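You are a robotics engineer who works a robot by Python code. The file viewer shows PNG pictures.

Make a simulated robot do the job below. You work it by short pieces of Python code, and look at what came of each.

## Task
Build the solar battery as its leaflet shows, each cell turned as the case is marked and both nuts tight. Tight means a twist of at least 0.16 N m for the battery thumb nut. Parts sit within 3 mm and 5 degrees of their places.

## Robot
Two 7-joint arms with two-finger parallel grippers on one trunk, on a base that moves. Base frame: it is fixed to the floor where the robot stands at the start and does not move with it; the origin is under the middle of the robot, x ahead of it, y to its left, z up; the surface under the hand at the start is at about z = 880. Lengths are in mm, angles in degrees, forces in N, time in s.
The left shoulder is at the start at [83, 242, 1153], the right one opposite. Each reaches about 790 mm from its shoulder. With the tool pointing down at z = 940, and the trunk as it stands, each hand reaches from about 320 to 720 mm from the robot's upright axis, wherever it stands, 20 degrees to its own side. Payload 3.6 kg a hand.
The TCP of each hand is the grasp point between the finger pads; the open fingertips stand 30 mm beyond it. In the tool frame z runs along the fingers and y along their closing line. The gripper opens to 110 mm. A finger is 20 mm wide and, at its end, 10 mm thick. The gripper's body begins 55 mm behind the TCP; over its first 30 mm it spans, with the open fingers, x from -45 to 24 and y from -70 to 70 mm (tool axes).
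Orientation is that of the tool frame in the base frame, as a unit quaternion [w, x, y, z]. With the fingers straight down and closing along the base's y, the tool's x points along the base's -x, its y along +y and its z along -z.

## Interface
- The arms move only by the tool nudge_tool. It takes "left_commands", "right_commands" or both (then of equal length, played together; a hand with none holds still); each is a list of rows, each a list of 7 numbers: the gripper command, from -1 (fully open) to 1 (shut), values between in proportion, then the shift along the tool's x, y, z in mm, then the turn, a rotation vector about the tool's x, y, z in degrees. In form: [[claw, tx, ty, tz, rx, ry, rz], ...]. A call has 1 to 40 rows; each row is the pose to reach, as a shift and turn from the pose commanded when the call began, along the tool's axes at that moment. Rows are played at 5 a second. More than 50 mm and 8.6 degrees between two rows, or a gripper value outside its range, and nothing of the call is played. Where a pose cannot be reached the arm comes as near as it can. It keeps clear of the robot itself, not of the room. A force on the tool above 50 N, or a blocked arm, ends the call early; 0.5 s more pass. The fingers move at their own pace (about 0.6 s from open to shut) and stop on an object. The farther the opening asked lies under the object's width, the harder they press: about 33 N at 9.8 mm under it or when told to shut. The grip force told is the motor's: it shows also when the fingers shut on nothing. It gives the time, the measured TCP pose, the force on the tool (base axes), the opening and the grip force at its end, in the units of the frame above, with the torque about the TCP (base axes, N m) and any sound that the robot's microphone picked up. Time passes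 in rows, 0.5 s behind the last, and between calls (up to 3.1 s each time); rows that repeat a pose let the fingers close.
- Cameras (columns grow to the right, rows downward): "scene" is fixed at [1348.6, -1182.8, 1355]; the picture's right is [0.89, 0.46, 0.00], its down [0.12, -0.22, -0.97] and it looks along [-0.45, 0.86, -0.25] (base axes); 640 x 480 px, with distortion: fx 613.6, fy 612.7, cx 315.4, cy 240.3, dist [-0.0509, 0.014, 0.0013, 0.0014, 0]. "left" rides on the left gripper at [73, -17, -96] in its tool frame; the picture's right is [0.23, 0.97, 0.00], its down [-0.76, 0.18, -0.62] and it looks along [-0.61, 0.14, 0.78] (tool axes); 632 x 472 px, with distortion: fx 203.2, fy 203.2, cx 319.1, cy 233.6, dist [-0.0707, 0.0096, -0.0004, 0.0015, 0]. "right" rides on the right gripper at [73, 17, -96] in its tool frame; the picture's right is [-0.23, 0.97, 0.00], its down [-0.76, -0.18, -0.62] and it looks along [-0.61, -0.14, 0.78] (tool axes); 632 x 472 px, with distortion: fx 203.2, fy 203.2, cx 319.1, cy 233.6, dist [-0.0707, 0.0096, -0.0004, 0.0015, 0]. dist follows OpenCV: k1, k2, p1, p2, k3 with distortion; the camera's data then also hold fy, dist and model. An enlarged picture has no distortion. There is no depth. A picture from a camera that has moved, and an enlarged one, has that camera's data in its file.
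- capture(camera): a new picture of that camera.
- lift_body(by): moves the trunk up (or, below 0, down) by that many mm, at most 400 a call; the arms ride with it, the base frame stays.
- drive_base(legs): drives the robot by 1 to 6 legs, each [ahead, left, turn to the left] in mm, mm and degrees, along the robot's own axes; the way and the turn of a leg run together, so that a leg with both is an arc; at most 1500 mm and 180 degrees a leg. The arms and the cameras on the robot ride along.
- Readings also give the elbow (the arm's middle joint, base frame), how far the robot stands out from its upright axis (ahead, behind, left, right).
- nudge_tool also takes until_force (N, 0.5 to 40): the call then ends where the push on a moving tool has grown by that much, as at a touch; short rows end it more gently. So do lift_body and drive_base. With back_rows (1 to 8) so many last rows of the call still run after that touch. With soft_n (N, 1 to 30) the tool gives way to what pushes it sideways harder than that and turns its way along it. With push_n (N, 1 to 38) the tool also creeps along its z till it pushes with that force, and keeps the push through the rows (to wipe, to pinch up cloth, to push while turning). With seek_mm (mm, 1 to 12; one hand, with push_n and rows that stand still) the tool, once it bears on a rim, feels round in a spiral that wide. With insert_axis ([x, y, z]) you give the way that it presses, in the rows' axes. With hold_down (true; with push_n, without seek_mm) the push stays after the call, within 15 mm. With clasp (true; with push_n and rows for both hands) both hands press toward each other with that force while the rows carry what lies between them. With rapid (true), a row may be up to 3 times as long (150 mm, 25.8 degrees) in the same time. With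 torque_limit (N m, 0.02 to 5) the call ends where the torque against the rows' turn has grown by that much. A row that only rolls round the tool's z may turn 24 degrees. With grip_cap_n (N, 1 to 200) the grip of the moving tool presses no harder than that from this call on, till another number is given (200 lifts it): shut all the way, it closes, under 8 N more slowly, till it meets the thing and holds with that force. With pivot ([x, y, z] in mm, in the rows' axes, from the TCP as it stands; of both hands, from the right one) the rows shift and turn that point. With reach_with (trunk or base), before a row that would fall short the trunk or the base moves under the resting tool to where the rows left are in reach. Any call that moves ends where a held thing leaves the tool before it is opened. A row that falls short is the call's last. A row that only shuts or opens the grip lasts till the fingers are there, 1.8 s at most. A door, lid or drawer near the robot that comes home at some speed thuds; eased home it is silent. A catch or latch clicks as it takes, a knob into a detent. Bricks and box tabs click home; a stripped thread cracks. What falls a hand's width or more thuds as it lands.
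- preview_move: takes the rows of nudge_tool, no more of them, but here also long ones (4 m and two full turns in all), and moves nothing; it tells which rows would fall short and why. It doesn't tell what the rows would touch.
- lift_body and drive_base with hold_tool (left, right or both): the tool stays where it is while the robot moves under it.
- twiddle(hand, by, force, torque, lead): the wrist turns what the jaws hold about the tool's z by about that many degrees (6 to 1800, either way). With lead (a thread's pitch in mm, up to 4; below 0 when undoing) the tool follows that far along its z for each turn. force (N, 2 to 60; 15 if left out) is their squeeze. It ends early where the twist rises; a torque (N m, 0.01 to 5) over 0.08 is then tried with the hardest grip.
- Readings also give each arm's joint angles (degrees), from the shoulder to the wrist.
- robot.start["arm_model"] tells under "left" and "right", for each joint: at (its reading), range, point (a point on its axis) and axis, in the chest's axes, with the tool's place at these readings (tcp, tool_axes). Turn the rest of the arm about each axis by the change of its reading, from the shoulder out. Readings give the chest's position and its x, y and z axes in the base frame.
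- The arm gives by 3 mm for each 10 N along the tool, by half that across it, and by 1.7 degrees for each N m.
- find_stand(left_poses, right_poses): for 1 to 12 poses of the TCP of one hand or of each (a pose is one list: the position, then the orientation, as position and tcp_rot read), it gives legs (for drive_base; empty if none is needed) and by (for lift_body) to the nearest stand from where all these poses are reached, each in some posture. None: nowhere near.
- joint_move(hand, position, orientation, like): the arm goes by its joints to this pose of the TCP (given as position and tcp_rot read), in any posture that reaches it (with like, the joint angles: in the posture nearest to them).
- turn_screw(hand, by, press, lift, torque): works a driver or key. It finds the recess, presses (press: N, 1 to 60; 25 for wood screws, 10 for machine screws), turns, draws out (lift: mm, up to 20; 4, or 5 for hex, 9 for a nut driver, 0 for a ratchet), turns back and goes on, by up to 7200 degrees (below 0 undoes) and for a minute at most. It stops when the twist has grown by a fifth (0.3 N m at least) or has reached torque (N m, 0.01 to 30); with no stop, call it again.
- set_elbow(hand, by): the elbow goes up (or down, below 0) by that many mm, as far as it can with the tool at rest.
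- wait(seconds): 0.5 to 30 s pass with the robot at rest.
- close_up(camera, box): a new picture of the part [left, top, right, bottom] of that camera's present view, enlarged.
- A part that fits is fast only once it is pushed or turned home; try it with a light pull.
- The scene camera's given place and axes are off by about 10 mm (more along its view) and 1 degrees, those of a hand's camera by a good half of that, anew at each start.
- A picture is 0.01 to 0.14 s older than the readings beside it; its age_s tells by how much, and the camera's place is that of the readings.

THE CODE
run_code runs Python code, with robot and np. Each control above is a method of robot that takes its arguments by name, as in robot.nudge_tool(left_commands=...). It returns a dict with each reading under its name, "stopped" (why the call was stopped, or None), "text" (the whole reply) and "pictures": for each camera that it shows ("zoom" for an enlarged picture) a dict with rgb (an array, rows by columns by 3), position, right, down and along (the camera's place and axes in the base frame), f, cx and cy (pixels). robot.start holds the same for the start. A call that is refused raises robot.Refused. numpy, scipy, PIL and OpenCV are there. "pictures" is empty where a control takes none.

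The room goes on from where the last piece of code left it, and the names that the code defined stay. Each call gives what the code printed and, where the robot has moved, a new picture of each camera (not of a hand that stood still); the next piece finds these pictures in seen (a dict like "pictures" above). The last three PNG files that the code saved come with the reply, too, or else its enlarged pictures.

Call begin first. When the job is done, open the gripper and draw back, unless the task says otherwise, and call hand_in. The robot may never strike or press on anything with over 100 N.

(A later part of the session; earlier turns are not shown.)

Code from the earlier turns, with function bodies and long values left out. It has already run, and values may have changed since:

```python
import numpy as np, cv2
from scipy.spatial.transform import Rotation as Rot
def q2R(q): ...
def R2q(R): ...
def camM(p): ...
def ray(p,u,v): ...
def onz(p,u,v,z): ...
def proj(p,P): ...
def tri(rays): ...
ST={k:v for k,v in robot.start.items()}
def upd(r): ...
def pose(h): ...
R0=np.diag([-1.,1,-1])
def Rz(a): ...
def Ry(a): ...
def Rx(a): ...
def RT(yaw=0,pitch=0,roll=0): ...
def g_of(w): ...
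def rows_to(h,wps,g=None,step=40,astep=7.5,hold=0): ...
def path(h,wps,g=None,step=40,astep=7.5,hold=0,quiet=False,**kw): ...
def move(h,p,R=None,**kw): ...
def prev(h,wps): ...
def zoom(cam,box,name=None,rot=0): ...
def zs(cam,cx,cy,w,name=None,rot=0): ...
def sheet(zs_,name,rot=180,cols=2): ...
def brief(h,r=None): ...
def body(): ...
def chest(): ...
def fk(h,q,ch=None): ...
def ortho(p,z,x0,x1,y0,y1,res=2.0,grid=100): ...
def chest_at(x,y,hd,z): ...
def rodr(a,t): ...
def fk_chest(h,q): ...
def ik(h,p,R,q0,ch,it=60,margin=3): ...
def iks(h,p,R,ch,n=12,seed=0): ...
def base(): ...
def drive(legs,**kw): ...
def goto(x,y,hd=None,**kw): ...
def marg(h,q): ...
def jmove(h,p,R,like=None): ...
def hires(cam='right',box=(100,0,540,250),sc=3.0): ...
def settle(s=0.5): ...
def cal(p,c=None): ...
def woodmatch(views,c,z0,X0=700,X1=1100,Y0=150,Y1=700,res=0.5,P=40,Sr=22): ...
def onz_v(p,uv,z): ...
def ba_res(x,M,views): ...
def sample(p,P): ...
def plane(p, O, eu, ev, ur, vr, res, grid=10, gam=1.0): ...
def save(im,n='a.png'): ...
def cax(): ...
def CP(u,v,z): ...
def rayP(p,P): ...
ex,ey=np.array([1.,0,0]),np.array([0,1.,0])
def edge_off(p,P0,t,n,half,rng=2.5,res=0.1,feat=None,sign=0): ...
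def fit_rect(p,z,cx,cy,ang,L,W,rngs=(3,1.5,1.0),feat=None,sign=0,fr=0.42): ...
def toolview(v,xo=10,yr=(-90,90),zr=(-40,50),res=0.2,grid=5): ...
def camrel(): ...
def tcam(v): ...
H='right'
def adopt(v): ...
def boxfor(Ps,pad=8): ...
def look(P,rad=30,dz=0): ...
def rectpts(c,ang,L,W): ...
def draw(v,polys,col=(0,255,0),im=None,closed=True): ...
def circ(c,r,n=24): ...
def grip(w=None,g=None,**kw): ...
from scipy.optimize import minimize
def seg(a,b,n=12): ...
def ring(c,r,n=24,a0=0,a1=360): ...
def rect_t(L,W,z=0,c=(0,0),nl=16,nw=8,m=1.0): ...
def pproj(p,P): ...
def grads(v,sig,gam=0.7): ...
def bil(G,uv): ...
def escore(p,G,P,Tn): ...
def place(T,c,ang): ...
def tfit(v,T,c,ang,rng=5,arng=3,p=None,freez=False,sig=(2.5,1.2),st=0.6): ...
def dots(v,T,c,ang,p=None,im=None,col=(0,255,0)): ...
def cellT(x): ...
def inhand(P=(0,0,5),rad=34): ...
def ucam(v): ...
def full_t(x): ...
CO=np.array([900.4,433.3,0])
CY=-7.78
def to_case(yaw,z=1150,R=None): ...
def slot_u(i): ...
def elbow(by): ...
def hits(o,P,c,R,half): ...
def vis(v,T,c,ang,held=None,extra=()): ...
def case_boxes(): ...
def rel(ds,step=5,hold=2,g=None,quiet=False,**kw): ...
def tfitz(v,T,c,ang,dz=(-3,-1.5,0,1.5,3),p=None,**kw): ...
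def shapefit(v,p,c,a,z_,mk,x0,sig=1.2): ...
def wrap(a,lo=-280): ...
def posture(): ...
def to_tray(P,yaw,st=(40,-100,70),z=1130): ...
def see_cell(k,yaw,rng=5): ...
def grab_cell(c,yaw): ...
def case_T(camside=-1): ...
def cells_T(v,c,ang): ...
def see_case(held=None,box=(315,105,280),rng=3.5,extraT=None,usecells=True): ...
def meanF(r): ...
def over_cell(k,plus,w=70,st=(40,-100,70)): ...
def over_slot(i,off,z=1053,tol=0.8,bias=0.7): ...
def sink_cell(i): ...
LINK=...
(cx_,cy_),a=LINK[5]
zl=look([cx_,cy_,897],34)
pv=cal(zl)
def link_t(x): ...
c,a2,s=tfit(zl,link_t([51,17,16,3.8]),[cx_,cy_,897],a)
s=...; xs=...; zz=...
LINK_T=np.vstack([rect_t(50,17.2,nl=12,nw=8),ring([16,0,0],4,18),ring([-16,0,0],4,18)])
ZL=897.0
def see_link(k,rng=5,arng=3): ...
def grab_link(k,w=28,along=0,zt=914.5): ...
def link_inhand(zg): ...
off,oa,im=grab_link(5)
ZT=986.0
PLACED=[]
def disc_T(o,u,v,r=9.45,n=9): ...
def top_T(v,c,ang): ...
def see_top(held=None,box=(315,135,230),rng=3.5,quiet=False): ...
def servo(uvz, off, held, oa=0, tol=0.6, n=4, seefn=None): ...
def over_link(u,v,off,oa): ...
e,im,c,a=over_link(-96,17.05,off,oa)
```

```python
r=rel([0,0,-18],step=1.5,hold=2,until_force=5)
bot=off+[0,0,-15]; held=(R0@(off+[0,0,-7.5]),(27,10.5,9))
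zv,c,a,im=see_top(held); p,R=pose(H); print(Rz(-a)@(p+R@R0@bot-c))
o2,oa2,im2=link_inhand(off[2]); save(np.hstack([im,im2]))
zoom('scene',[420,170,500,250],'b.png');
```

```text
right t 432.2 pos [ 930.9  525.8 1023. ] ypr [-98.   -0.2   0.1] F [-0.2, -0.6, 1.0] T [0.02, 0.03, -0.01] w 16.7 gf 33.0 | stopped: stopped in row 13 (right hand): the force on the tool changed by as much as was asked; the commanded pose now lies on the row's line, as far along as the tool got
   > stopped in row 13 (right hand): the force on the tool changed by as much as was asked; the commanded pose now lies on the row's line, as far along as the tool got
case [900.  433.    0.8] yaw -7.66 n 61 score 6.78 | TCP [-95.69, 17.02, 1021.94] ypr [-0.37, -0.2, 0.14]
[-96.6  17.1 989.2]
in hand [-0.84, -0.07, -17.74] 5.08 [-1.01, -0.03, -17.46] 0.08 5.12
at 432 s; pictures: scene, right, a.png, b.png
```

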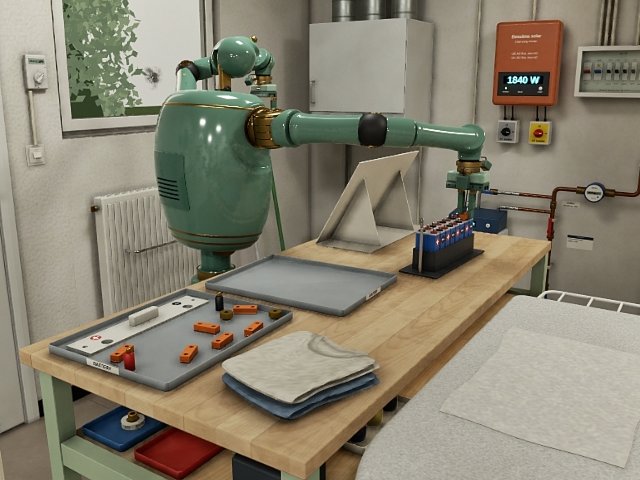

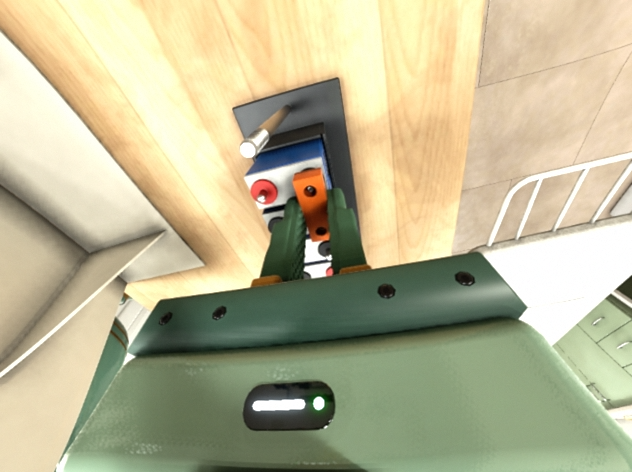

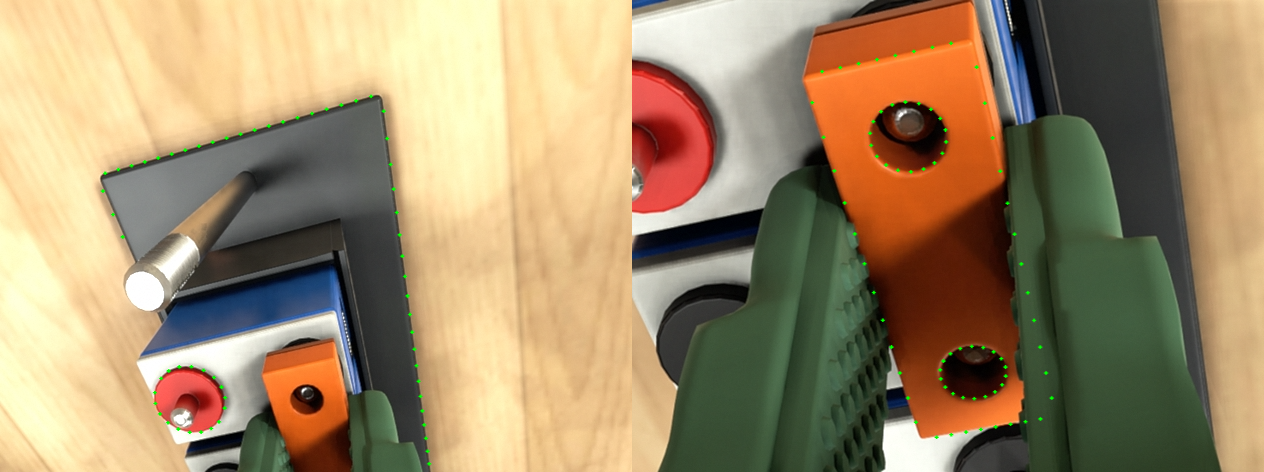

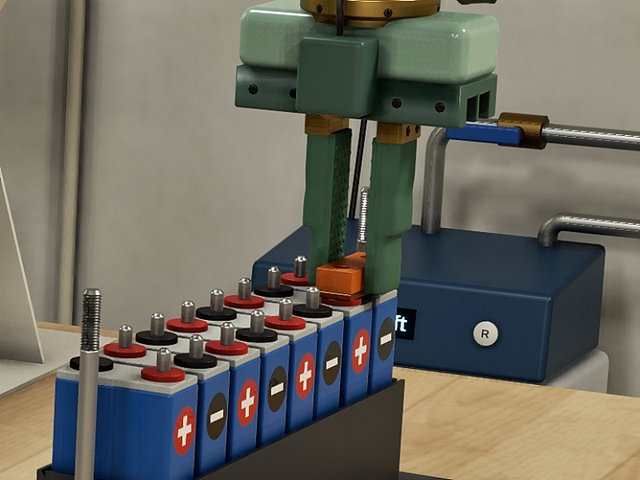

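```python
def release_link(u,v):
    r=rel([0,0,-3],step=1,until_force=10); grip(23.5); rel([0,0,50],step=10,hold=1,quiet=True); PLACED.append((u,v,996.5,(26,9.5,8.5)))
release_link(-96,17.05)
def fetch_link(k,st=(20,-480,70),**kw):
    (x_,y_),a=LINK[k]; yaw=wrap(a,-200) if wrap(a,-200)<-20 else wrap(a-180,-200)
    to_tray([x_,y_],yaw,st=st,z=1100); move(H,[x_,y_,960],RT(yaw),g=g_of(28),hold=2,quiet=True)
    return grab_link(k,**kw)
off,oa,im0=fetch_link(6)
e,im,c,a=over_link(-32,17.05,off,oa); save(np.hstack([im0,im])); print(ST['right_joint angles'])
```

```text
right t 433.3 pos [ 931.   525.7 1022.9] ypr [-98.1  -0.4   0.1] F [-1.0, -0.3, 7.7] T [0.1, 0.07, 0.03] w 16.7 gf 32.5 | stopped: None
   > right_mean force: [-0.27, -0.6, 7.63]
right t 434.3 pos [ 931.7  526.7 1021.6] ypr [-98.1  -0.4   0.1] F [-0.2, -0.6, -0.7] T [-0.05, 0.01, 0.01] w 23.7 gf 0.0 | stopped: None
   > right_mean force: [0.09, 0.01, 0.62]
base [  12.6 -500.    70.1] stopped None
right t 442.8 pos [ 684.1 -398.  1099.5] ypr [-68.2  -0.2   0.3] F [-0.5, 0.7, 0.1] T [-0.02, -0.02, -0.01] w 23.7 gf 0.1 | stopped: None
[116.4, 98.9, -98.1, 96.9, -137.4, 128.0, -89.3] [551.5, -648.6, 1229.4]
link 6 [ 678.9 -399.5  897. ] -68.1 score 5.83 in tool [-1.2  2.6 62.1]
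link 6 [ 679.3 -399.4  897. ] -68.2 score 5.82 in tool [ 0.1 -1.  40.7]
link 6 [ 678.7 -400.7  897. ] -68.1 score 5.82 in tool [ 0.4  0.  41.5]
right t 447.4 pos [ 681.7 -398.9  914.7] ypr [-68.1   0.1   0.2] F [-0.4, 0.2, -0.2] T [0.01, 0.0, -0.01] w 27.6 gf 0.1 | stopped: None
right t 448.6 pos [ 681.9 -398.9  915.1] ypr [-68.2   0.2   0.1] F [-0.2, 0.5, 0.2] T [0.0, -0.01, -0.03] w 17.4 gf 8.1 | stopped: None
   > right_mean force: [0.06, 0.12, 0.0]
right t 449.4 pos [ 682.1 -399.2  915. ] ypr [-68.2   0.2   0.1] F [0.6, 1.2, -0.6] T [0.03, 0.01, 0.0] w 17.1 gf 29.8 | stopped: None
   > right_mean force: [-0.04, 0.07, -0.1]
right t 450.4 pos [ 680.1 -399.2  940.2] ypr [-68.2   0.2   0.1] F [-0.4, -0.1, -0.2] T [0.03, -0.01, 0.0] w 17.1 gf 29.5 | stopped: None
in hand [-0.79, 0.0, -17.7] 4.78 [-0.64, -0.14, -17.95] 0.42 4.84
right t 452.6 pos [ 737.1 -456.2 1099.4] ypr [-98.    0.   -0.2] F [0.0, -0.6, -0.4] T [-0.02, -0.02, -0.01] w 17.1 gf 28.9 | stopped: None
base [167.4 377.3  69.9] stopped None
[106.1, 101.6, -87.1, 84.5, -139.2, 128.7, -75.4] [692.1, 206.6, 1229.0]
case [899.5 433.3   1.9] yaw -7.7 n 90 score 6.82 | TCP [-31.5, 16.72, 1040.85] ypr [-0.1, -0.14, 0.1]
error [-0.22, -0.42, 3.9] 0.32
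[97.2, 90.9, -91.1, 70.9, -125.0, 109.1, -67.4]
at 466 s; pictures: scene, right, left, a.png
```

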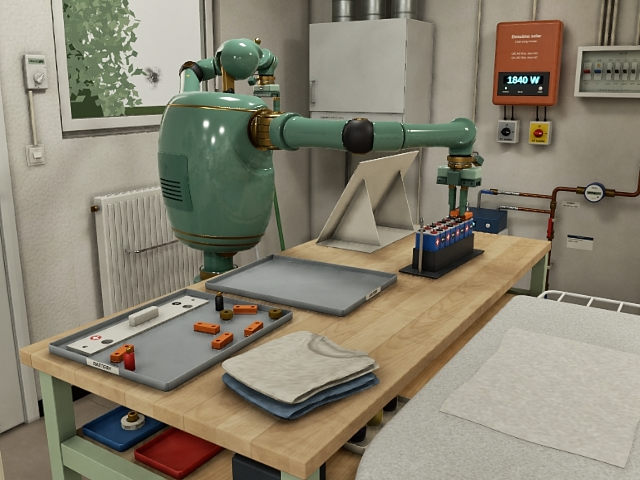

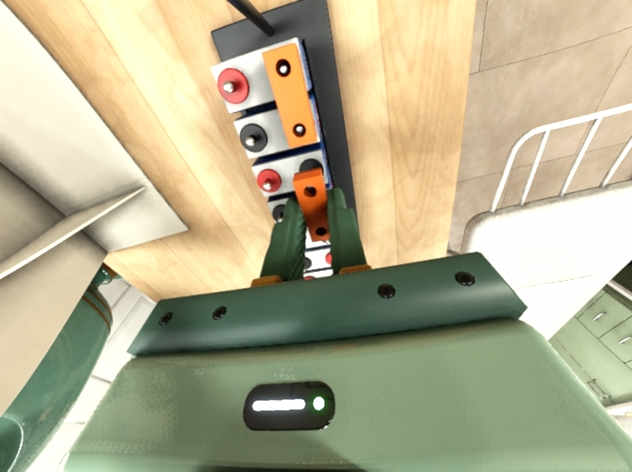

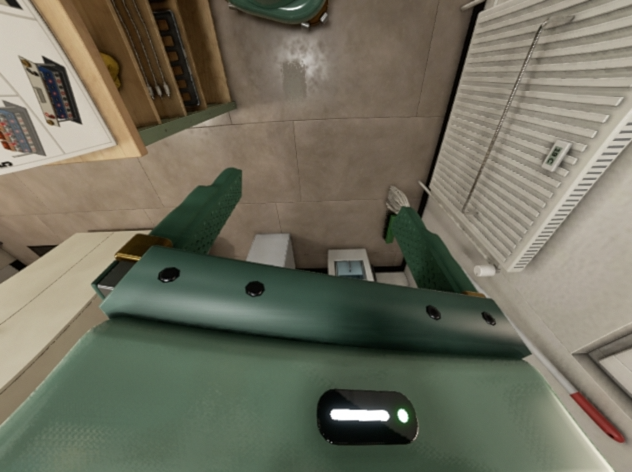

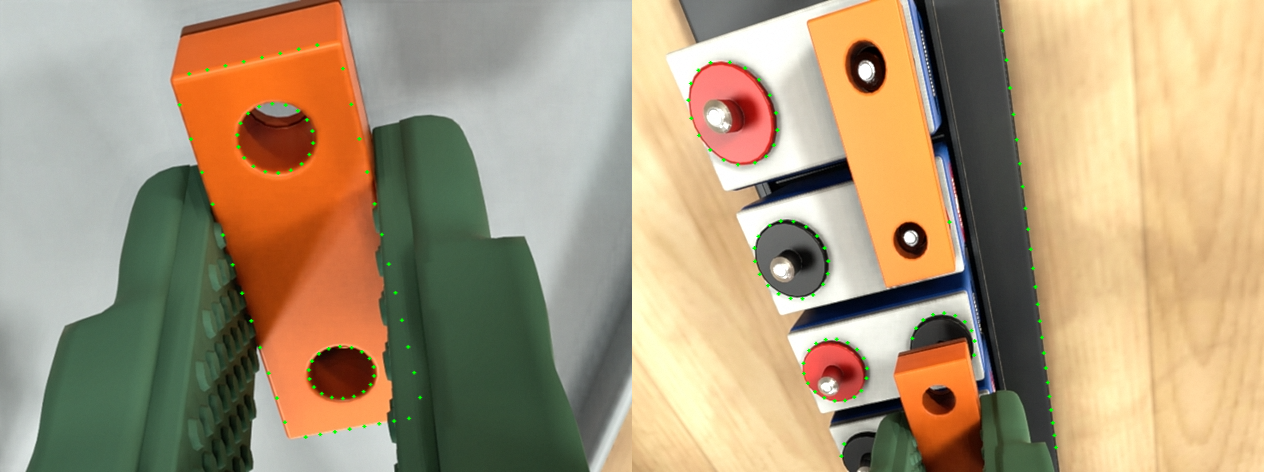

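```python
def to_case(yaw,z=1150,R=None,st=(152,372,70)):
    b=base(); d=np.array([st[0]-b[0],st[1]-b[1],0]); tgt=np.array([880,410,z])-d
    p,R_=pose(H); path(H,[([p[0],p[1],max(z,p[2])],R_),(tgt,RT(yaw) if R is None else R)],quiet=True)
    goto(*st)
def sink_link(u,v,off,e):
    r=rel([0,0,-(19+e[2])],step=1.5,hold=2,until_force=5,quiet=True); brief(H)
    bot=off+[0,0,-15]; held=(R0@(off+[0,0,-7.5]),(27,10.5,9))
    zv,c,a,im=see_top(held); p,R=pose(H); q=Rz(-a)@(p+R@R0@bot-c); print('link bottom at',q)
    o2,oa2,im2=link_inhand(off[2])
    if not(r['stopped'] and q[2]<991.5 and abs(o2[2]-off[2])<1.5): print('NOT SEATED'); return False,im2
    release_link(u,v); return True,im2
ok,im2=sink_link(-32,17.05,off,e); save(im2,'b.png')
if ok:
    off,oa,im0=fetch_link(4)
    e,im,c,a=over_link(32,17.05,off,0); save(np.hstack([im0,im])); print(ST['right_joint angles'])
```

```text
right t 469.8 pos [ 920.6  463.4 1021.7] ypr [-98.   -0.1   0.1] F [0.6, -0.1, 2.0] T [-0.02, -0.01, 0.01] w 17.1 gf 30.0 | stopped: None
case [898.5 434.3   0.5] yaw -7.77 n 76 score 6.97 | TCP [-32.25, 16.62, 1021.43] ypr [-0.13, -0.1, 0.07]
link bottom at [-33.   16.5 988.5]
in hand [-0.66, -0.13, -17.95] 5.09 [-0.96, -0.05, -17.35] 0.08 5.18
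right t 471.2 pos [ 920.7  463.2 1021.6] ypr [-98.   -0.1   0.1] F [0.4, 0.1, 8.5] T [-0.1, 0.02, 0.0] w 17.1 gf 29.7 | stopped: None
   > right_mean force: [-0.03, 0.69, 5.94]
right t 472.2 pos [ 922.4  464.2 1023.3] ypr [-98.  -0.   0.] F [0.2, 0.4, -0.7] T [-0.04, 0.02, -0.02] w 23.9 gf 0.0 | stopped: None
   > right_mean force: [0.36, 0.18, 0.45]
base [   8.1 -482.5   69.2] stopped None
right t 480.6 pos [ 698.8 -321.1 1098.9] ypr [-84.5   0.1   0.1] F [0.4, -0.2, 0.3] T [-0.03, 0.01, 0.01] w 23.9 gf 0.1 | stopped: None
[96.8, 85.3, -80.5, 83.9, -134.8, 124.6, -71.2] [565.8, -575.8, 1239.0]
link 4 [ 697.8 -322.8  897. ] -84.5 score 5.79 in tool [ 1.5 -1.4 62. ]
link 4 [ 697.1 -323.1  897. ] -84.4 score 5.96 in tool [-1.8 -0.9 42.5]
link 4 [ 699.  -321.9  897. ] -84.4 score 5.8 in tool [ 0.3  0.5 39.2]
right t 485.4 pos [ 697.7 -321.2  915.6] ypr [-84.6   0.2  -0. ] F [-0.5, 0.3, 0.4] T [-0.02, -0.03, -0.02] w 28.1 gf 0.0 | stopped: None
right t 486.3 pos [ 697.6 -321.7  916.7] ypr [-84.6   0.2   0.1] F [-0.1, -0.6, 1.5] T [-0.01, -0.02, 0.0] w 17.7 gf 5.6 | stopped: None
   > right_mean force: [0.22, -0.23, 0.35]
right t 487.2 pos [ 697.4 -321.5  916.9] ypr [-84.6   0.2   0.1] F [-0.2, 1.0, 1.4] T [-0.01, -0.02, 0.02] w 17.1 gf 29.2 | stopped: None
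   > right_mean force: [0.12, -0.28, 1.69]
right t 488.2 pos [ 697.3 -322.6  942.5] ypr [-84.6   0.2   0.1] F [1.1, -0.3, -0.4] T [0.02, 0.04, 0.0] w 17.1 gf 29.6 | stopped: None
in hand [-0.3, -0.02, -18.6] 4.73 [0.33, -0.06, -19.65] 0.38 4.82
base [157.7 381.6  70.2] stopped None
case [898.4 433.    1.2] yaw -7.36 n 90 score 7.33 | TCP [31.57, 17.54, 1041.98] ypr [-0.22, 0.07, 0.23]
error [-0.06, 0.57, 3.34] -0.22
[86.7, 101.2, -83.4, 75.8, -121.5, 106.3, -71.3]
at 504 s; pictures: scene, right, left, b.png, a.png
```

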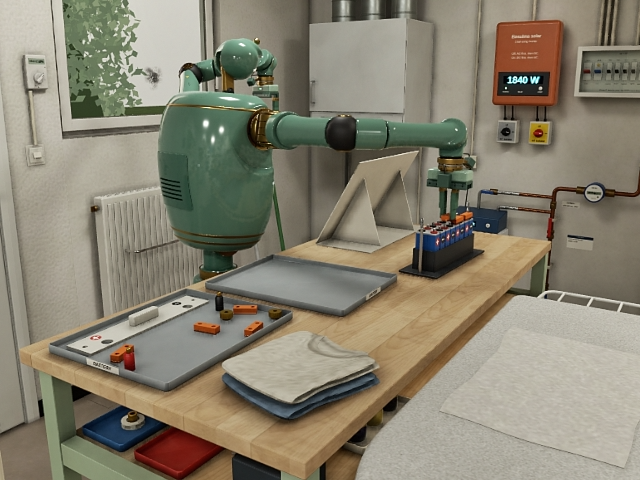

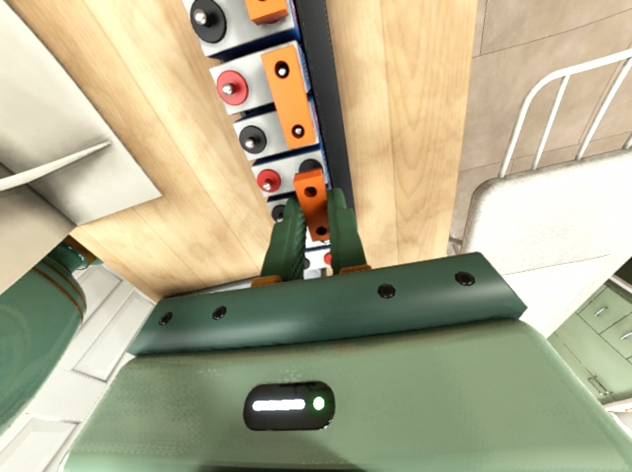

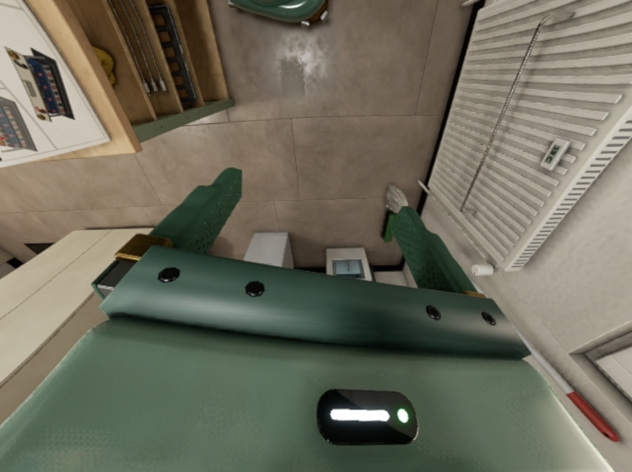

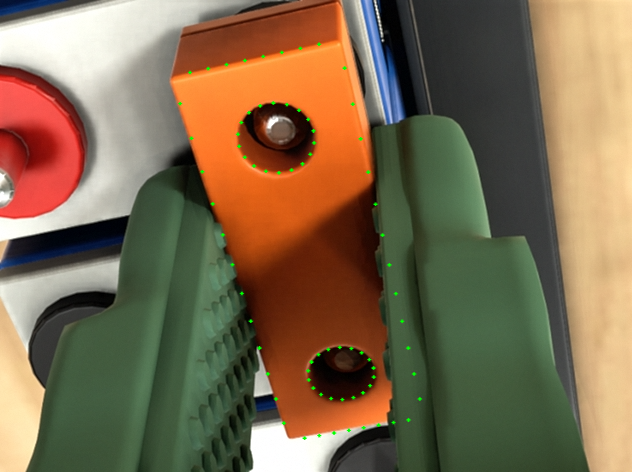

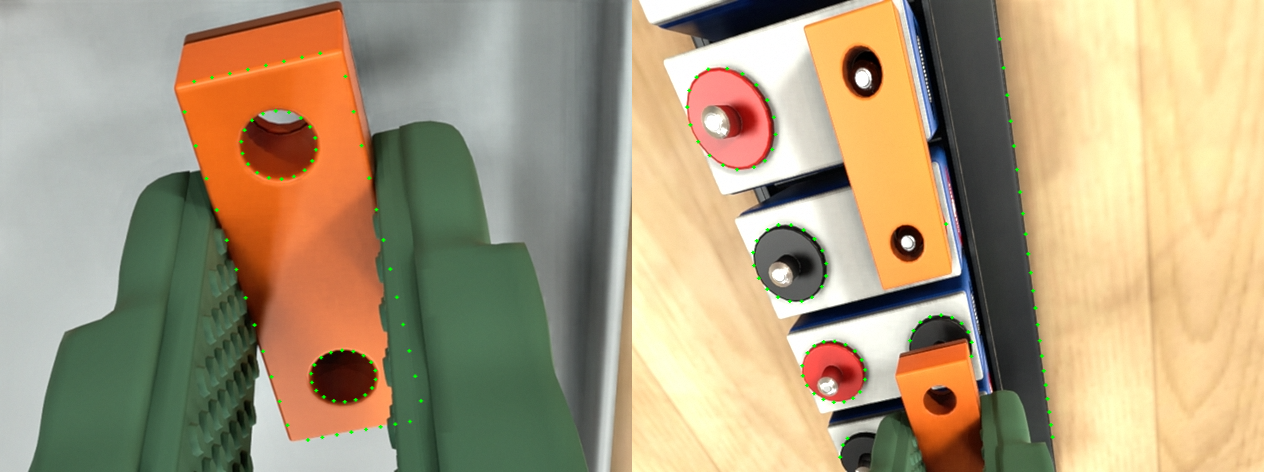

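```python
ok,im2=sink_link(32,17.05,off,e); save(im2,'b.png')
if ok:
    off,oa,im0=fetch_link(7,st=(0,-570,70))
    e,im,c,a=over_link(96,17.05,off,0); save(np.hstack([im0,im])); print(ST['right_joint angles'])
```

```text
right t 507.6 pos [ 914.5  399.8 1024.1] ypr [-97.7   0.2   0.2] F [0.0, -0.7, 1.3] T [-0.03, -0.01, 0.02] w 17.1 gf 29.3 | stopped: None
case [899.5 432.6   1.1] yaw -7.39 n 78 score 7.18 | TCP [31.93, 17.28, 1023.06] ypr [-0.24, 0.14, 0.24]
link bottom at [ 32.3  17.4 988.4]
in hand [0.33, -0.21, -19.65] 5.22 [0.09, -0.14, -19.23] 0.1 5.28
right t 508.8 pos [ 914.4  399.9 1024.1] ypr [-97.7   0.1   0.2] F [0.9, -1.8, 9.2] T [-0.17, 0.06, 0.03] w 17.1 gf 29.7 | stopped: None
   > right_mean force: [0.77, -0.79, 9.03]
right t 510.4 pos [ 914.1  400.1 1024.1] ypr [-97.7  -0.    0.2] F [-0.6, 1.0, 0.4] T [-0.01, 0.0, -0.06] w 23.9 gf 0.0 | stopped: None
   > right_mean force: [0.19, 0.02, 0.2]
base [  -5.5 -572.4   69.4] stopped None
right t 519.1 pos [ 572.1 -456.7 1102. ] ypr [-76.   -0.1   0.3] F [-0.9, 0.3, 0.2] T [-0.01, 0.01, 0.02] w 23.9 gf 0.0 | stopped: None
[84.2, 101.1, -68.7, 116.8, -124.8, 120.1, -58.9] [525.9, -741.6, 1252.7]
link 7 [ 573.6 -455.9  897. ] -76.4 score 5.64 in tool [-0.2 -0.4 61.5]
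link 7 [ 572.6 -457.1  897. ] -76.5 score 5.91 in tool [ 1.  -0.4 42. ]
right t 523.0 pos [ 574.  -456.5  913.7] ypr [-76.4  -0.1   0.3] F [-0.1, -0.1, -0.1] T [0.02, 0.04, 0.0] w 27.9 gf 0.1 | stopped: None
right t 524.2 pos [ 572.7 -455.1  914.7] ypr [-76.4   0.1   0.1] F [0.3, 0.8, 0.6] T [0.03, 0.03, -0.02] w 17.6 gf 8.4 | stopped: None
   > right_mean force: [-0.11, -0.05, 0.3]
right t 524.9 pos [ 572.8 -454.9  914.7] ypr [-76.4  -0.2   0.6] F [1.3, -0.2, 1.2] T [-0.03, 0.01, 0.01] w 16.9 gf 29.6 | stopped: None
   > right_mean force: [0.16, -0.21, 0.54]
right t 526.0 pos [ 572.9 -456.5  939.1] ypr [-76.5  -0.1   0.5] F [-0.3, -0.2, 0.3] T [-0.04, 0.01, 0.0] w 16.9 gf 29.5 | stopped: None
in hand [-0.14, -0.11, -16.7] 4.93 [-0.03, -0.17, -16.84] 0.23 4.97
base [158.8 374.8  68.6] stopped None
case [900.2 433.    0.8] yaw -7.69 n 88 score 7.39 | TCP [95.42, 16.51, 1039.95] ypr [0.28, 0.31, -0.05]
case [900.7 433.1   1.4] yaw -7.76 n 83 score 7.25 | TCP [96.64, 16.78, 1035.74] ypr [-0.22, -0.46, 0.09]
error [0.35, -0.39, -0.1] -0.22
[83.8, 108.1, -83.1, 80.2, -117.1, 103.0, -73.3]
at 543 s; pictures: scene, right, left, b.png, a.png
```

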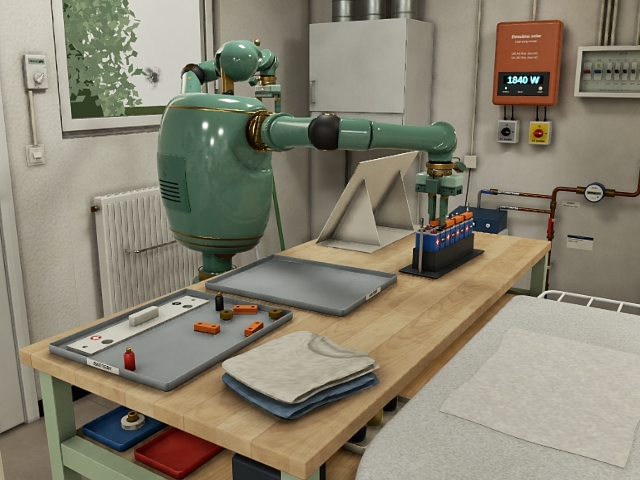

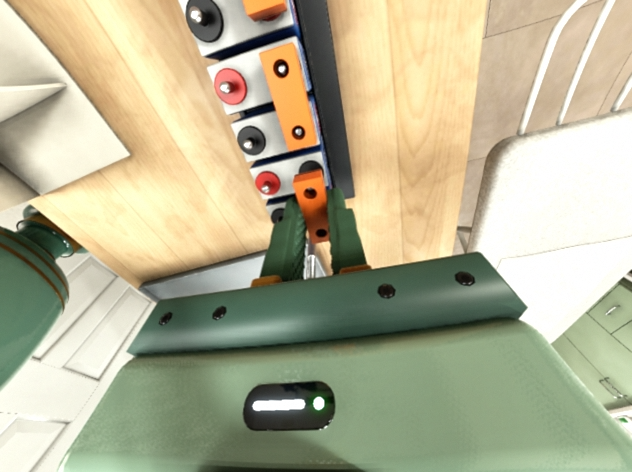

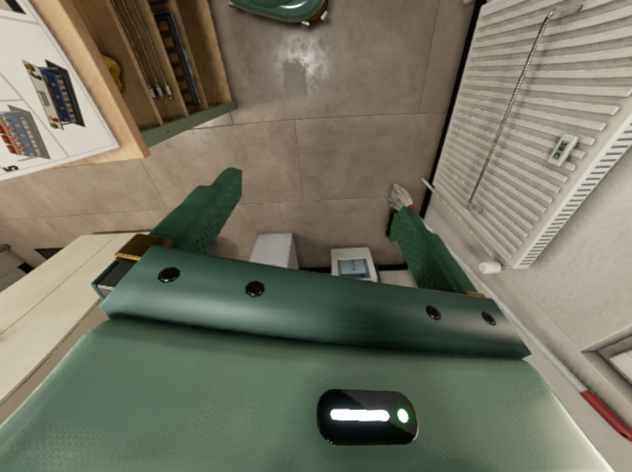

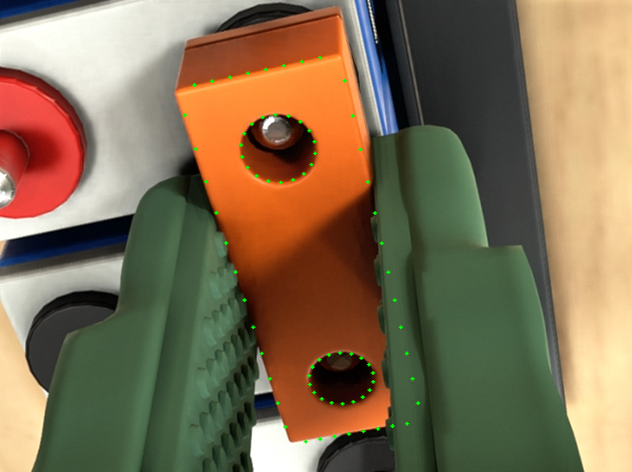

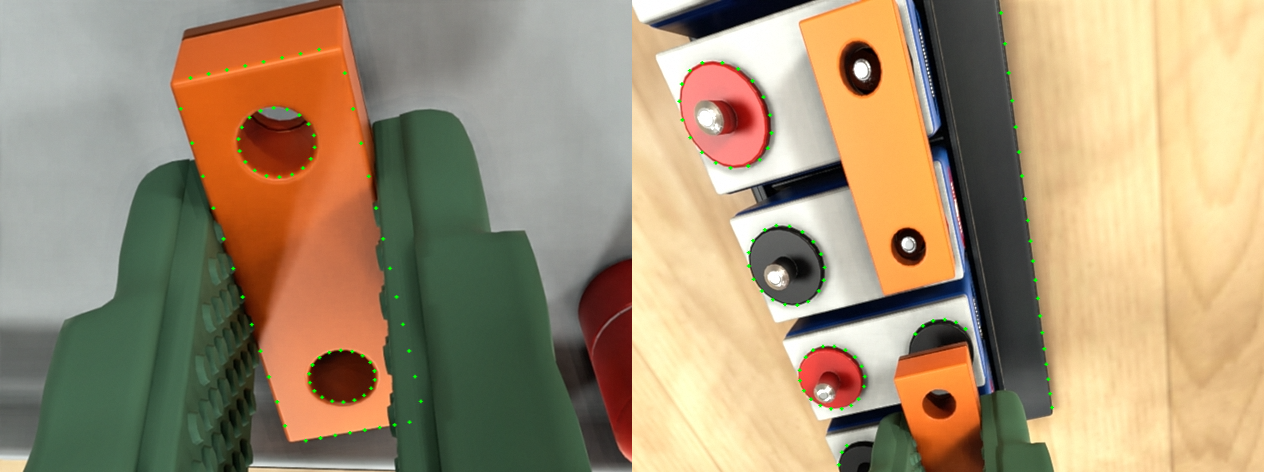

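```python
ok,im2=sink_link(96,17.05,off,e); save(im2,'b.png')
if ok:
    off,oa,im0=fetch_link(3,st=(20,-450,70))
    # look at the two links near the tray wall while here
    move(H,[660,-230,1010],RT(-175),hold=2,quiet=True); TW=hires(box=(140,0,480,200),sc=3.5)
    save(plane(cal(TW),[0,0,897],ex,ey,(560,760),(-290,-115),0.22,10),'c.png')
    e,im,c,a=over_link(64,-17.05,off,0); save(np.hstack([im0,im])); print(ST['right_joint angles'])
```

```text
right t 546.4 pos [ 905.9  336.5 1022.1] ypr [-98.   -0.3  -0. ] F [0.0, 0.3, 1.2] T [-0.04, 0.02, 0.03] w 16.9 gf 29.2 | stopped: None
case [898.4 433.    0.6] yaw -7.73 n 78 score 7.1 | TCP [96.62, 17.51, 1020.52] ypr [-0.22, -0.43, -0.01]
link bottom at [ 96.4  17.3 988.7]
in hand [-0.04, -0.13, -16.84] 5.05 [-0.13, -0.12, -16.71] 0.13 5.06
right t 547.5 pos [ 905.7  336.3 1022.1] ypr [-97.9  -0.2   0.1] F [2.1, 0.1, 8.9] T [-0.15, 0.07, 0.04] w 16.9 gf 29.1 | stopped: None
   > right_mean force: [2.46, 0.31, 8.85]
right t 548.9 pos [ 904.7  335.8 1021. ] ypr [-97.9  -0.2  -0. ] F [-0.2, 0.6, -0.8] T [0.02, -0.04, -0.01] w 23.9 gf 0.0 | stopped: None
   > right_mean force: [0.37, 0.15, 0.33]
base [  16.2 -464.6   70.4] stopped None
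right t 559.6 pos [ 634.8 -285.9 1098.6] ypr [-175.2    0.1   -0.1] F [-1.3, 0.6, -0.9] T [0.01, -0.03, 0.02] w 23.9 gf 0.0 | stopped: None
[77.6, 89.1, -59.7, 101.3, -132.5, 126.3, 33.3] [570.6, -565.4, 1232.6]
link 3 [ 633.6 -285.1  897. ] 5.0 score 5.78 in tool [-1.2 -1.7 65.7]
link 3 [ 633.3 -286.   897. ] 5.1 score 5.48 in tool [ 0.6 -0.7 38.1]
right t 563.3 pos [ 633.4 -285.1  917.2] ypr [-174.8   -0.    -0.2] F [-0.6, 0.2, 0.0] T [0.0, 0.01, -0.02] w 27.9 gf 0.1 | stopped: None
right t 564.5 pos [ 633.7 -285.1  917.4] ypr [-174.8   -0.    -0.2] F [0.2, -0.2, 0.0] T [-0.03, 0.02, 0.01] w 17.6 gf 5.7 | stopped: None
   > right_mean force: [0.13, -0.11, 0.08]
right t 565.3 pos [ 632.9 -286.6  917.1] ypr [-174.6   -0.    -0.1] F [-0.8, 0.1, 0.1] T [0.01, 0.02, -0.02] w 16.9 gf 31.9 | stopped: None
   > right_mean force: [0.08, -0.11, 0.19]
right t 566.3 pos [ 634.4 -285.5  941.8] ypr [-174.6   -0.1   -0.2] F [-0.6, -0.6, -0.7] T [-0.01, -0.01, -0.02] w 16.8 gf 31.9 | stopped: None
in hand [0.12, -0.3, -20.2] 4.69 [-0.29, -0.19, -19.48] -0.04 4.87
base [163.8 379.9  69.9] stopped None
case [899.9 432.2   0.8] yaw -7.58 n 86 score 7.09 | TCP [64.44, -15.32, 1044.16] ypr [-0.14, 0.07, 0.3]
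case [900.4 432.3   1. ] yaw -7.6 n 83 score 6.97 | TCP [63.76, -16.76, 1037.56] ypr [-0.09, -0.34, -0.08]
case [899.5 433.    0.9] yaw -7.62 n 86 score 7.12 | TCP [63.49, -17.06, 1038.58] ypr [-0.03, 0.03, 0.18]
case [898.6 433.2   0.8] yaw -7.69 n 85 score 7.12 | TCP [63.91, -16.15, 1037.86] ypr [-0.08, 0.36, -0.21]
error [-0.16, 0.58, -0.62] -0.08
[93.5, 110.7, -88.3, 90.1, -123.9, 108.7, -67.7]
at 587 s; pictures: scene, right, left, b.png, c.png, a.png
```

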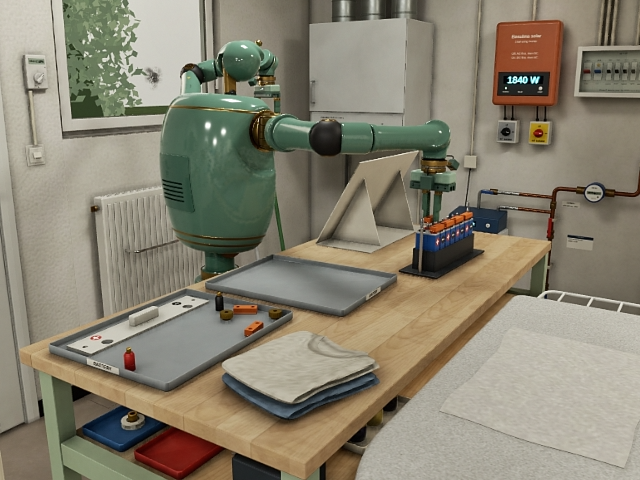

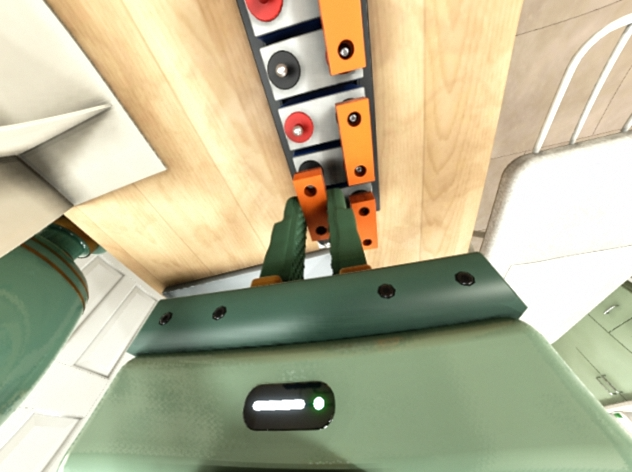

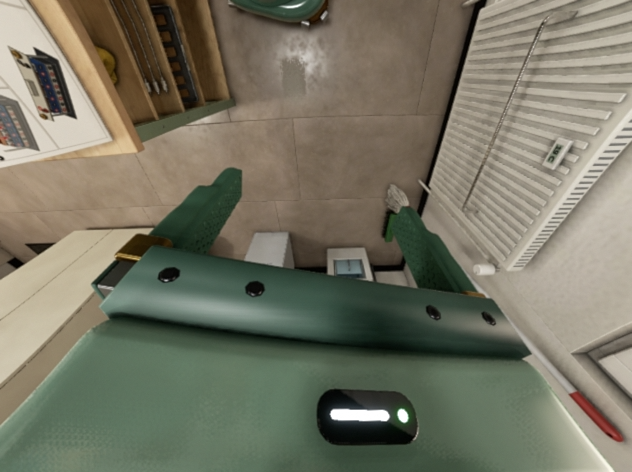

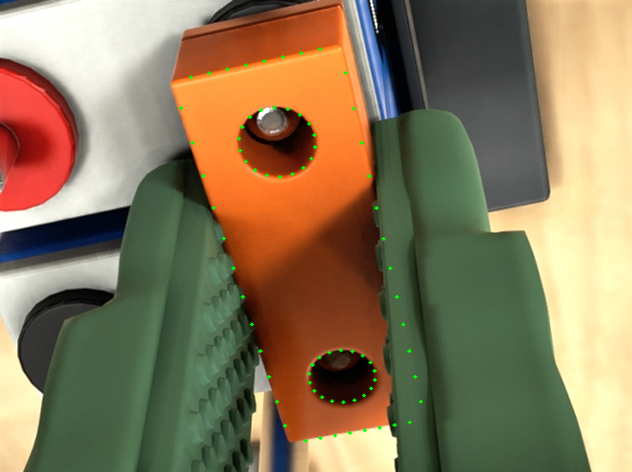

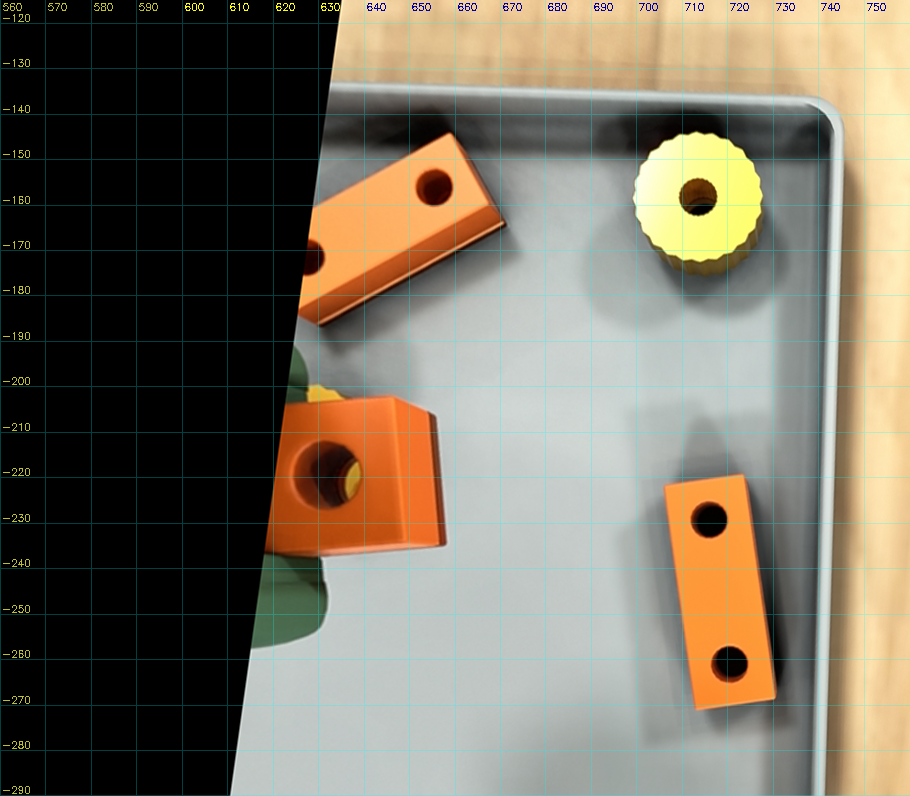

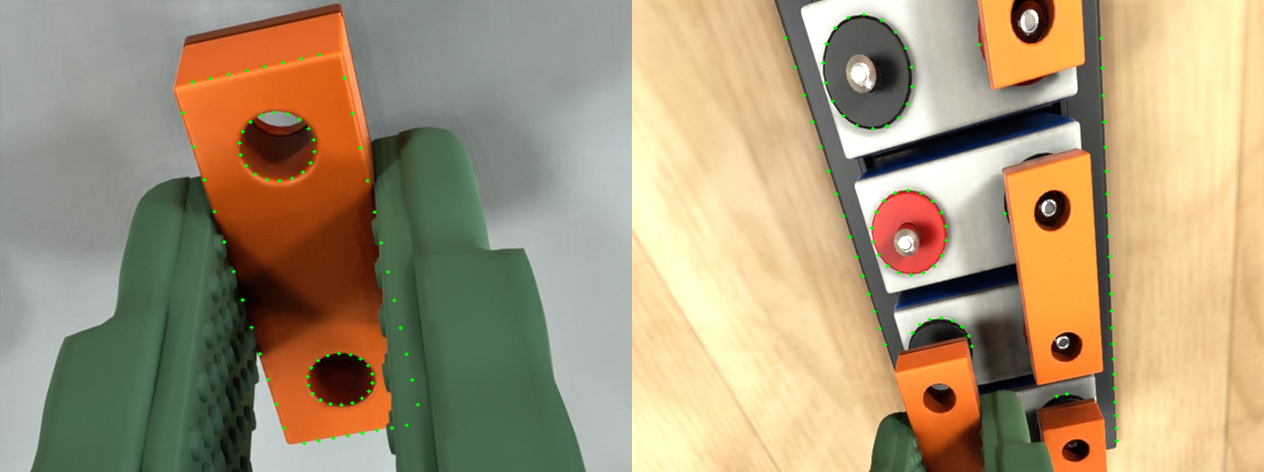

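```python
ok,im2=sink_link(64,-17.05,off,e); save(im2,'b.png')
if ok:
    LINK[1]=((641.3,-164.3),28.7)
    off,oa,im0=fetch_link(1,st=(30,-350,70),w=24,along=6.5,zt=915.5)
    e,im,c,a=over_link(0,-17.05,off,0); save(np.hstack([im0,im])); print(ST['right_joint angles'])
```

```text
right t 590.1 pos [ 875.6  372.4 1024.6] ypr [-97.9   0.3  -0.2] F [0.1, 0.0, 2.2] T [0.02, 0.04, 0.0] w 16.8 gf 31.9 | stopped: None
case [899.2 433.7   0.9] yaw -7.45 n 60 score 6.85 | TCP [63.96, -16.76, 1023.54] ypr [-0.28, 0.15, 0.0]
link bottom at [ 63.8 -16.9 989.1]
in hand [-0.29, -0.12, -19.48] 5.2 [-0.67, -0.02, -18.75] -0.02 5.31
right t 591.4 pos [ 875.1  372.5 1024.6] ypr [-97.7   0.2   0. ] F [1.6, 0.2, 8.7] T [0.04, -0.05, -0.03] w 16.8 gf 31.8 | stopped: None
   > right_mean force: [1.04, -0.5, 8.5]
right t 592.4 pos [ 874.9  373.7 1022.1] ypr [-97.7   0.1   0.1] F [0.4, 0.2, 0.3] T [0.05, 0.02, 0.02] w 23.8 gf 0.0 | stopped: None
   > right_mean force: [-0.26, -0.45, 1.93]
base [  32.1 -348.3   69.6] stopped None
right t 600.8 pos [ 640.2 -161.7 1100.3] ypr [-151.3   -0.     0.4] F [-0.2, 0.3, 0.0] T [0.0, 0.0, 0.0] w 23.8 gf 0.0 | stopped: None
[87.8, 86.8, -69.8, 101.9, -133.6, 127.4, 10.8] [585.8, -438.1, 1232.9]
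link 1 [ 642. -163.  897.] 28.7 score 6.0 in tool [ 0.5 -0.4 61.3]
link 1 [ 642.4 -162.5  897. ] 28.6 score 5.51 in tool [ 6.7 -0.5 41.1]
right t 604.7 pos [ 635.7 -166.6  915.7] ypr [-151.3    0.1   -0.1] F [-0.1, -0.7, -0.2] T [-0.02, 0.02, 0.04] w 23.7 gf 0.0 | stopped: None
right t 606.5 pos [ 635.5 -166.1  916.1] ypr [-151.3    0.3    0.1] F [-0.7, 1.5, 1.7] T [0.01, 0.0, 0.02] w 17.5 gf 6.4 | stopped: None
   > right_mean force: [0.37, 0.03, 0.7]
right t 607.1 pos [ 636.  -166.6  916.1] ypr [-151.3    0.3    0.1] F [0.2, 1.2, 2.1] T [0.04, 0.0, 0.0] w 17.5 gf 33.2 | stopped: None
   > right_mean force: [0.08, 0.58, 1.5]
right t 608.2 pos [ 636.4 -167.2  942.4] ypr [-151.3    0.4    0. ] F [0.3, -0.1, -0.4] T [0.01, -0.01, 0.01] w 17.5 gf 33.5 | stopped: None
in hand [-6.39, -0.11, -18.7] 4.34 [-5.76, -0.19, -19.78] 0.42 4.84
base [145.9 363.3  69.4] stopped None
case [900.  432.6   1.3] yaw -7.74 n 79 score 6.49 | TCP [6.7, -15.91, 1044.14] ypr [-0.13, -0.04, 0.14]
case [900.4 433.3   1.8] yaw -7.75 n 79 score 6.25 | TCP [5.32, -17.72, 1038.05] ypr [0.41, -0.04, 0.19]
case [900.3 431.3   1.1] yaw -7.78 n 76 score 6.52 | TCP [5.72, -16.67, 1038.74] ypr [-0.12, 0.3, -0.26]
error [0.14, 0.03, -0.07] -0.12
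[66.4, 97.3, -64.6, 80.2, -118.5, 104.9, -62.3]
at 625 s; pictures: scene, right, left, b.png, a.png
```

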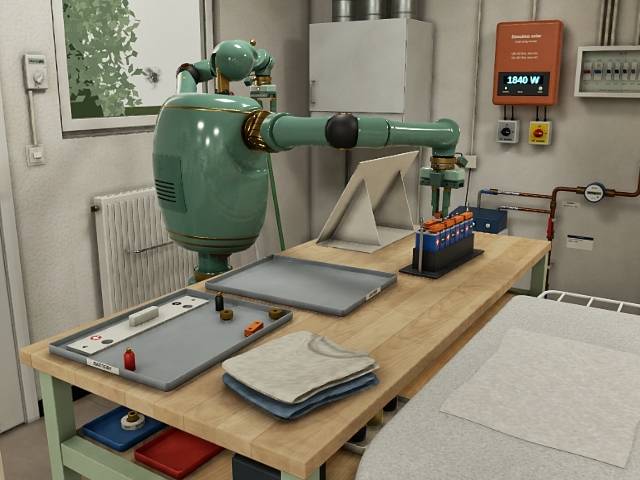

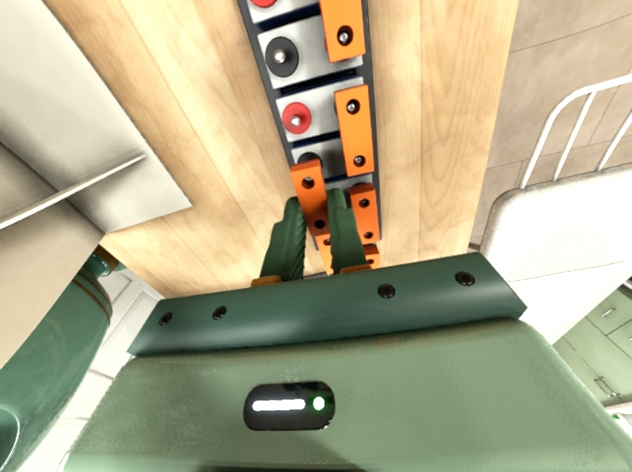

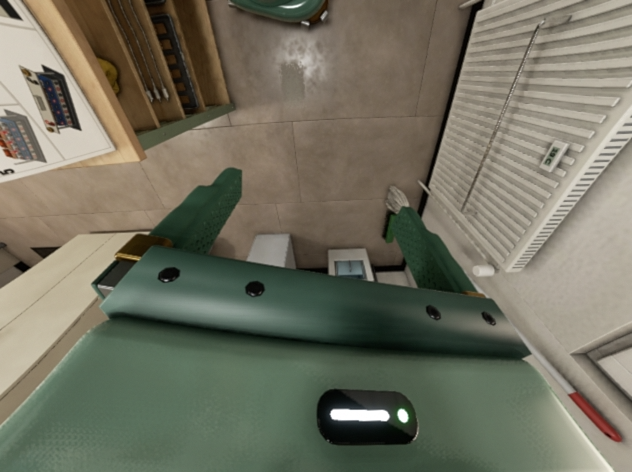

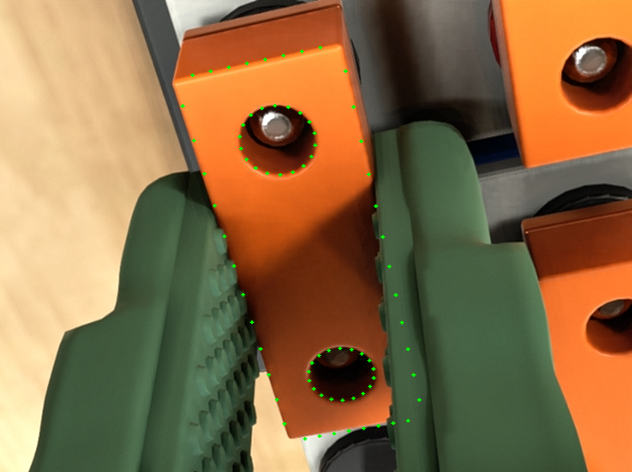

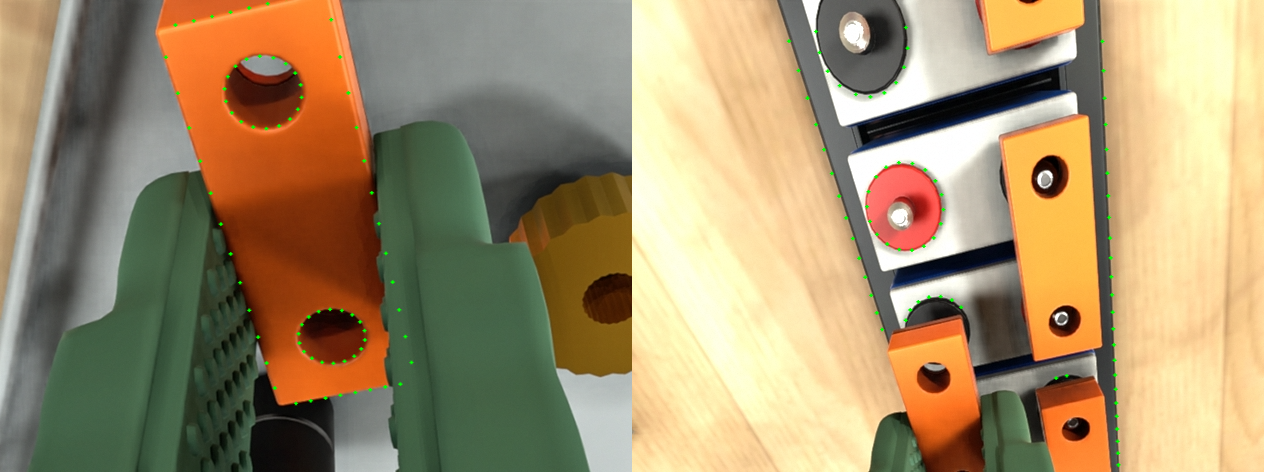

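```python
ok,im2=sink_link(0,-17.05,off,e); save(im2,'b.png')
if ok:
    (x_,y_),a=LINK[2]; yaw=a-90
    to_tray([x_,y_],yaw,st=(30,-400,70),z=1100); move(H,[x_-2,y_,945],RT(yaw),g=g_of(60),hold=2,quiet=True)
    for it in range(3):
        c,a,im=see_link(2); t=c+Rz(a-90)@[2,0,0]
        if it and np.linalg.norm((t-pose(H)[0])[:2])<1.2: break
        move(H,[t[0],t[1],936],RT(a-90),hold=2,quiet=True)
    save(im)
```

```text
right t 627.9 pos [ 883.2  431.1 1024.5] ypr [-98.    0.2   0. ] F [0.6, 0.4, 1.5] T [-0.03, 0.02, 0.02] w 17.5 gf 33.3 | stopped: None
case [899.  432.9   1.4] yaw -7.73 n 53 score 5.92 | TCP [5.29, -17.46, 1022.76] ypr [-0.09, 0.24, 0.06]
link bottom at [ -0.3 -17.6 988. ]
in hand [-5.81, -0.2, -19.78] 4.8 [-5.79, -0.23, -19.84] 0.25 4.81
right t 629.0 pos [ 883.   430.9 1024.4] ypr [-98.    0.1  -0.1] F [-0.3, 0.8, 7.5] T [-0.05, 0.0, 0.03] w 17.5 gf 33.4 | stopped: None
   > right_mean force: [0.26, 0.95, 7.79]
right t 630.0 pos [ 883.9  431.2 1024.1] ypr [-98.    0.2  -0.2] F [0.0, 0.3, 0.2] T [-0.03, -0.03, 0.03] w 23.2 gf 0.1 | stopped: None
   > right_mean force: [0.08, -0.33, 0.56]
base [  40.  -389.8   69.6] stopped None
right t 639.0 pos [ 720.2 -245.7 1101.5] ypr [-172.     0.1    0.1] F [-0.6, -0.7, 0.0] T [-0.02, 0.03, -0.01] w 23.2 gf 0.1 | stopped: None
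[66.2, 89.8, -48.4, 88.2, -135.6, 127.1, 14.8] [584.3, -496.5, 1235.4]
link 2 [ 717.8 -244.8  897. ] -82.1 score 5.82 in tool [ 0.4 -0.6 47.7]
link 2 [ 718.6 -245.1  897. ] -82.1 score 5.6 in tool [ 2.7  0.  39. ]
at 641 s; pictures: scene, right, left, b.png, a.png
```

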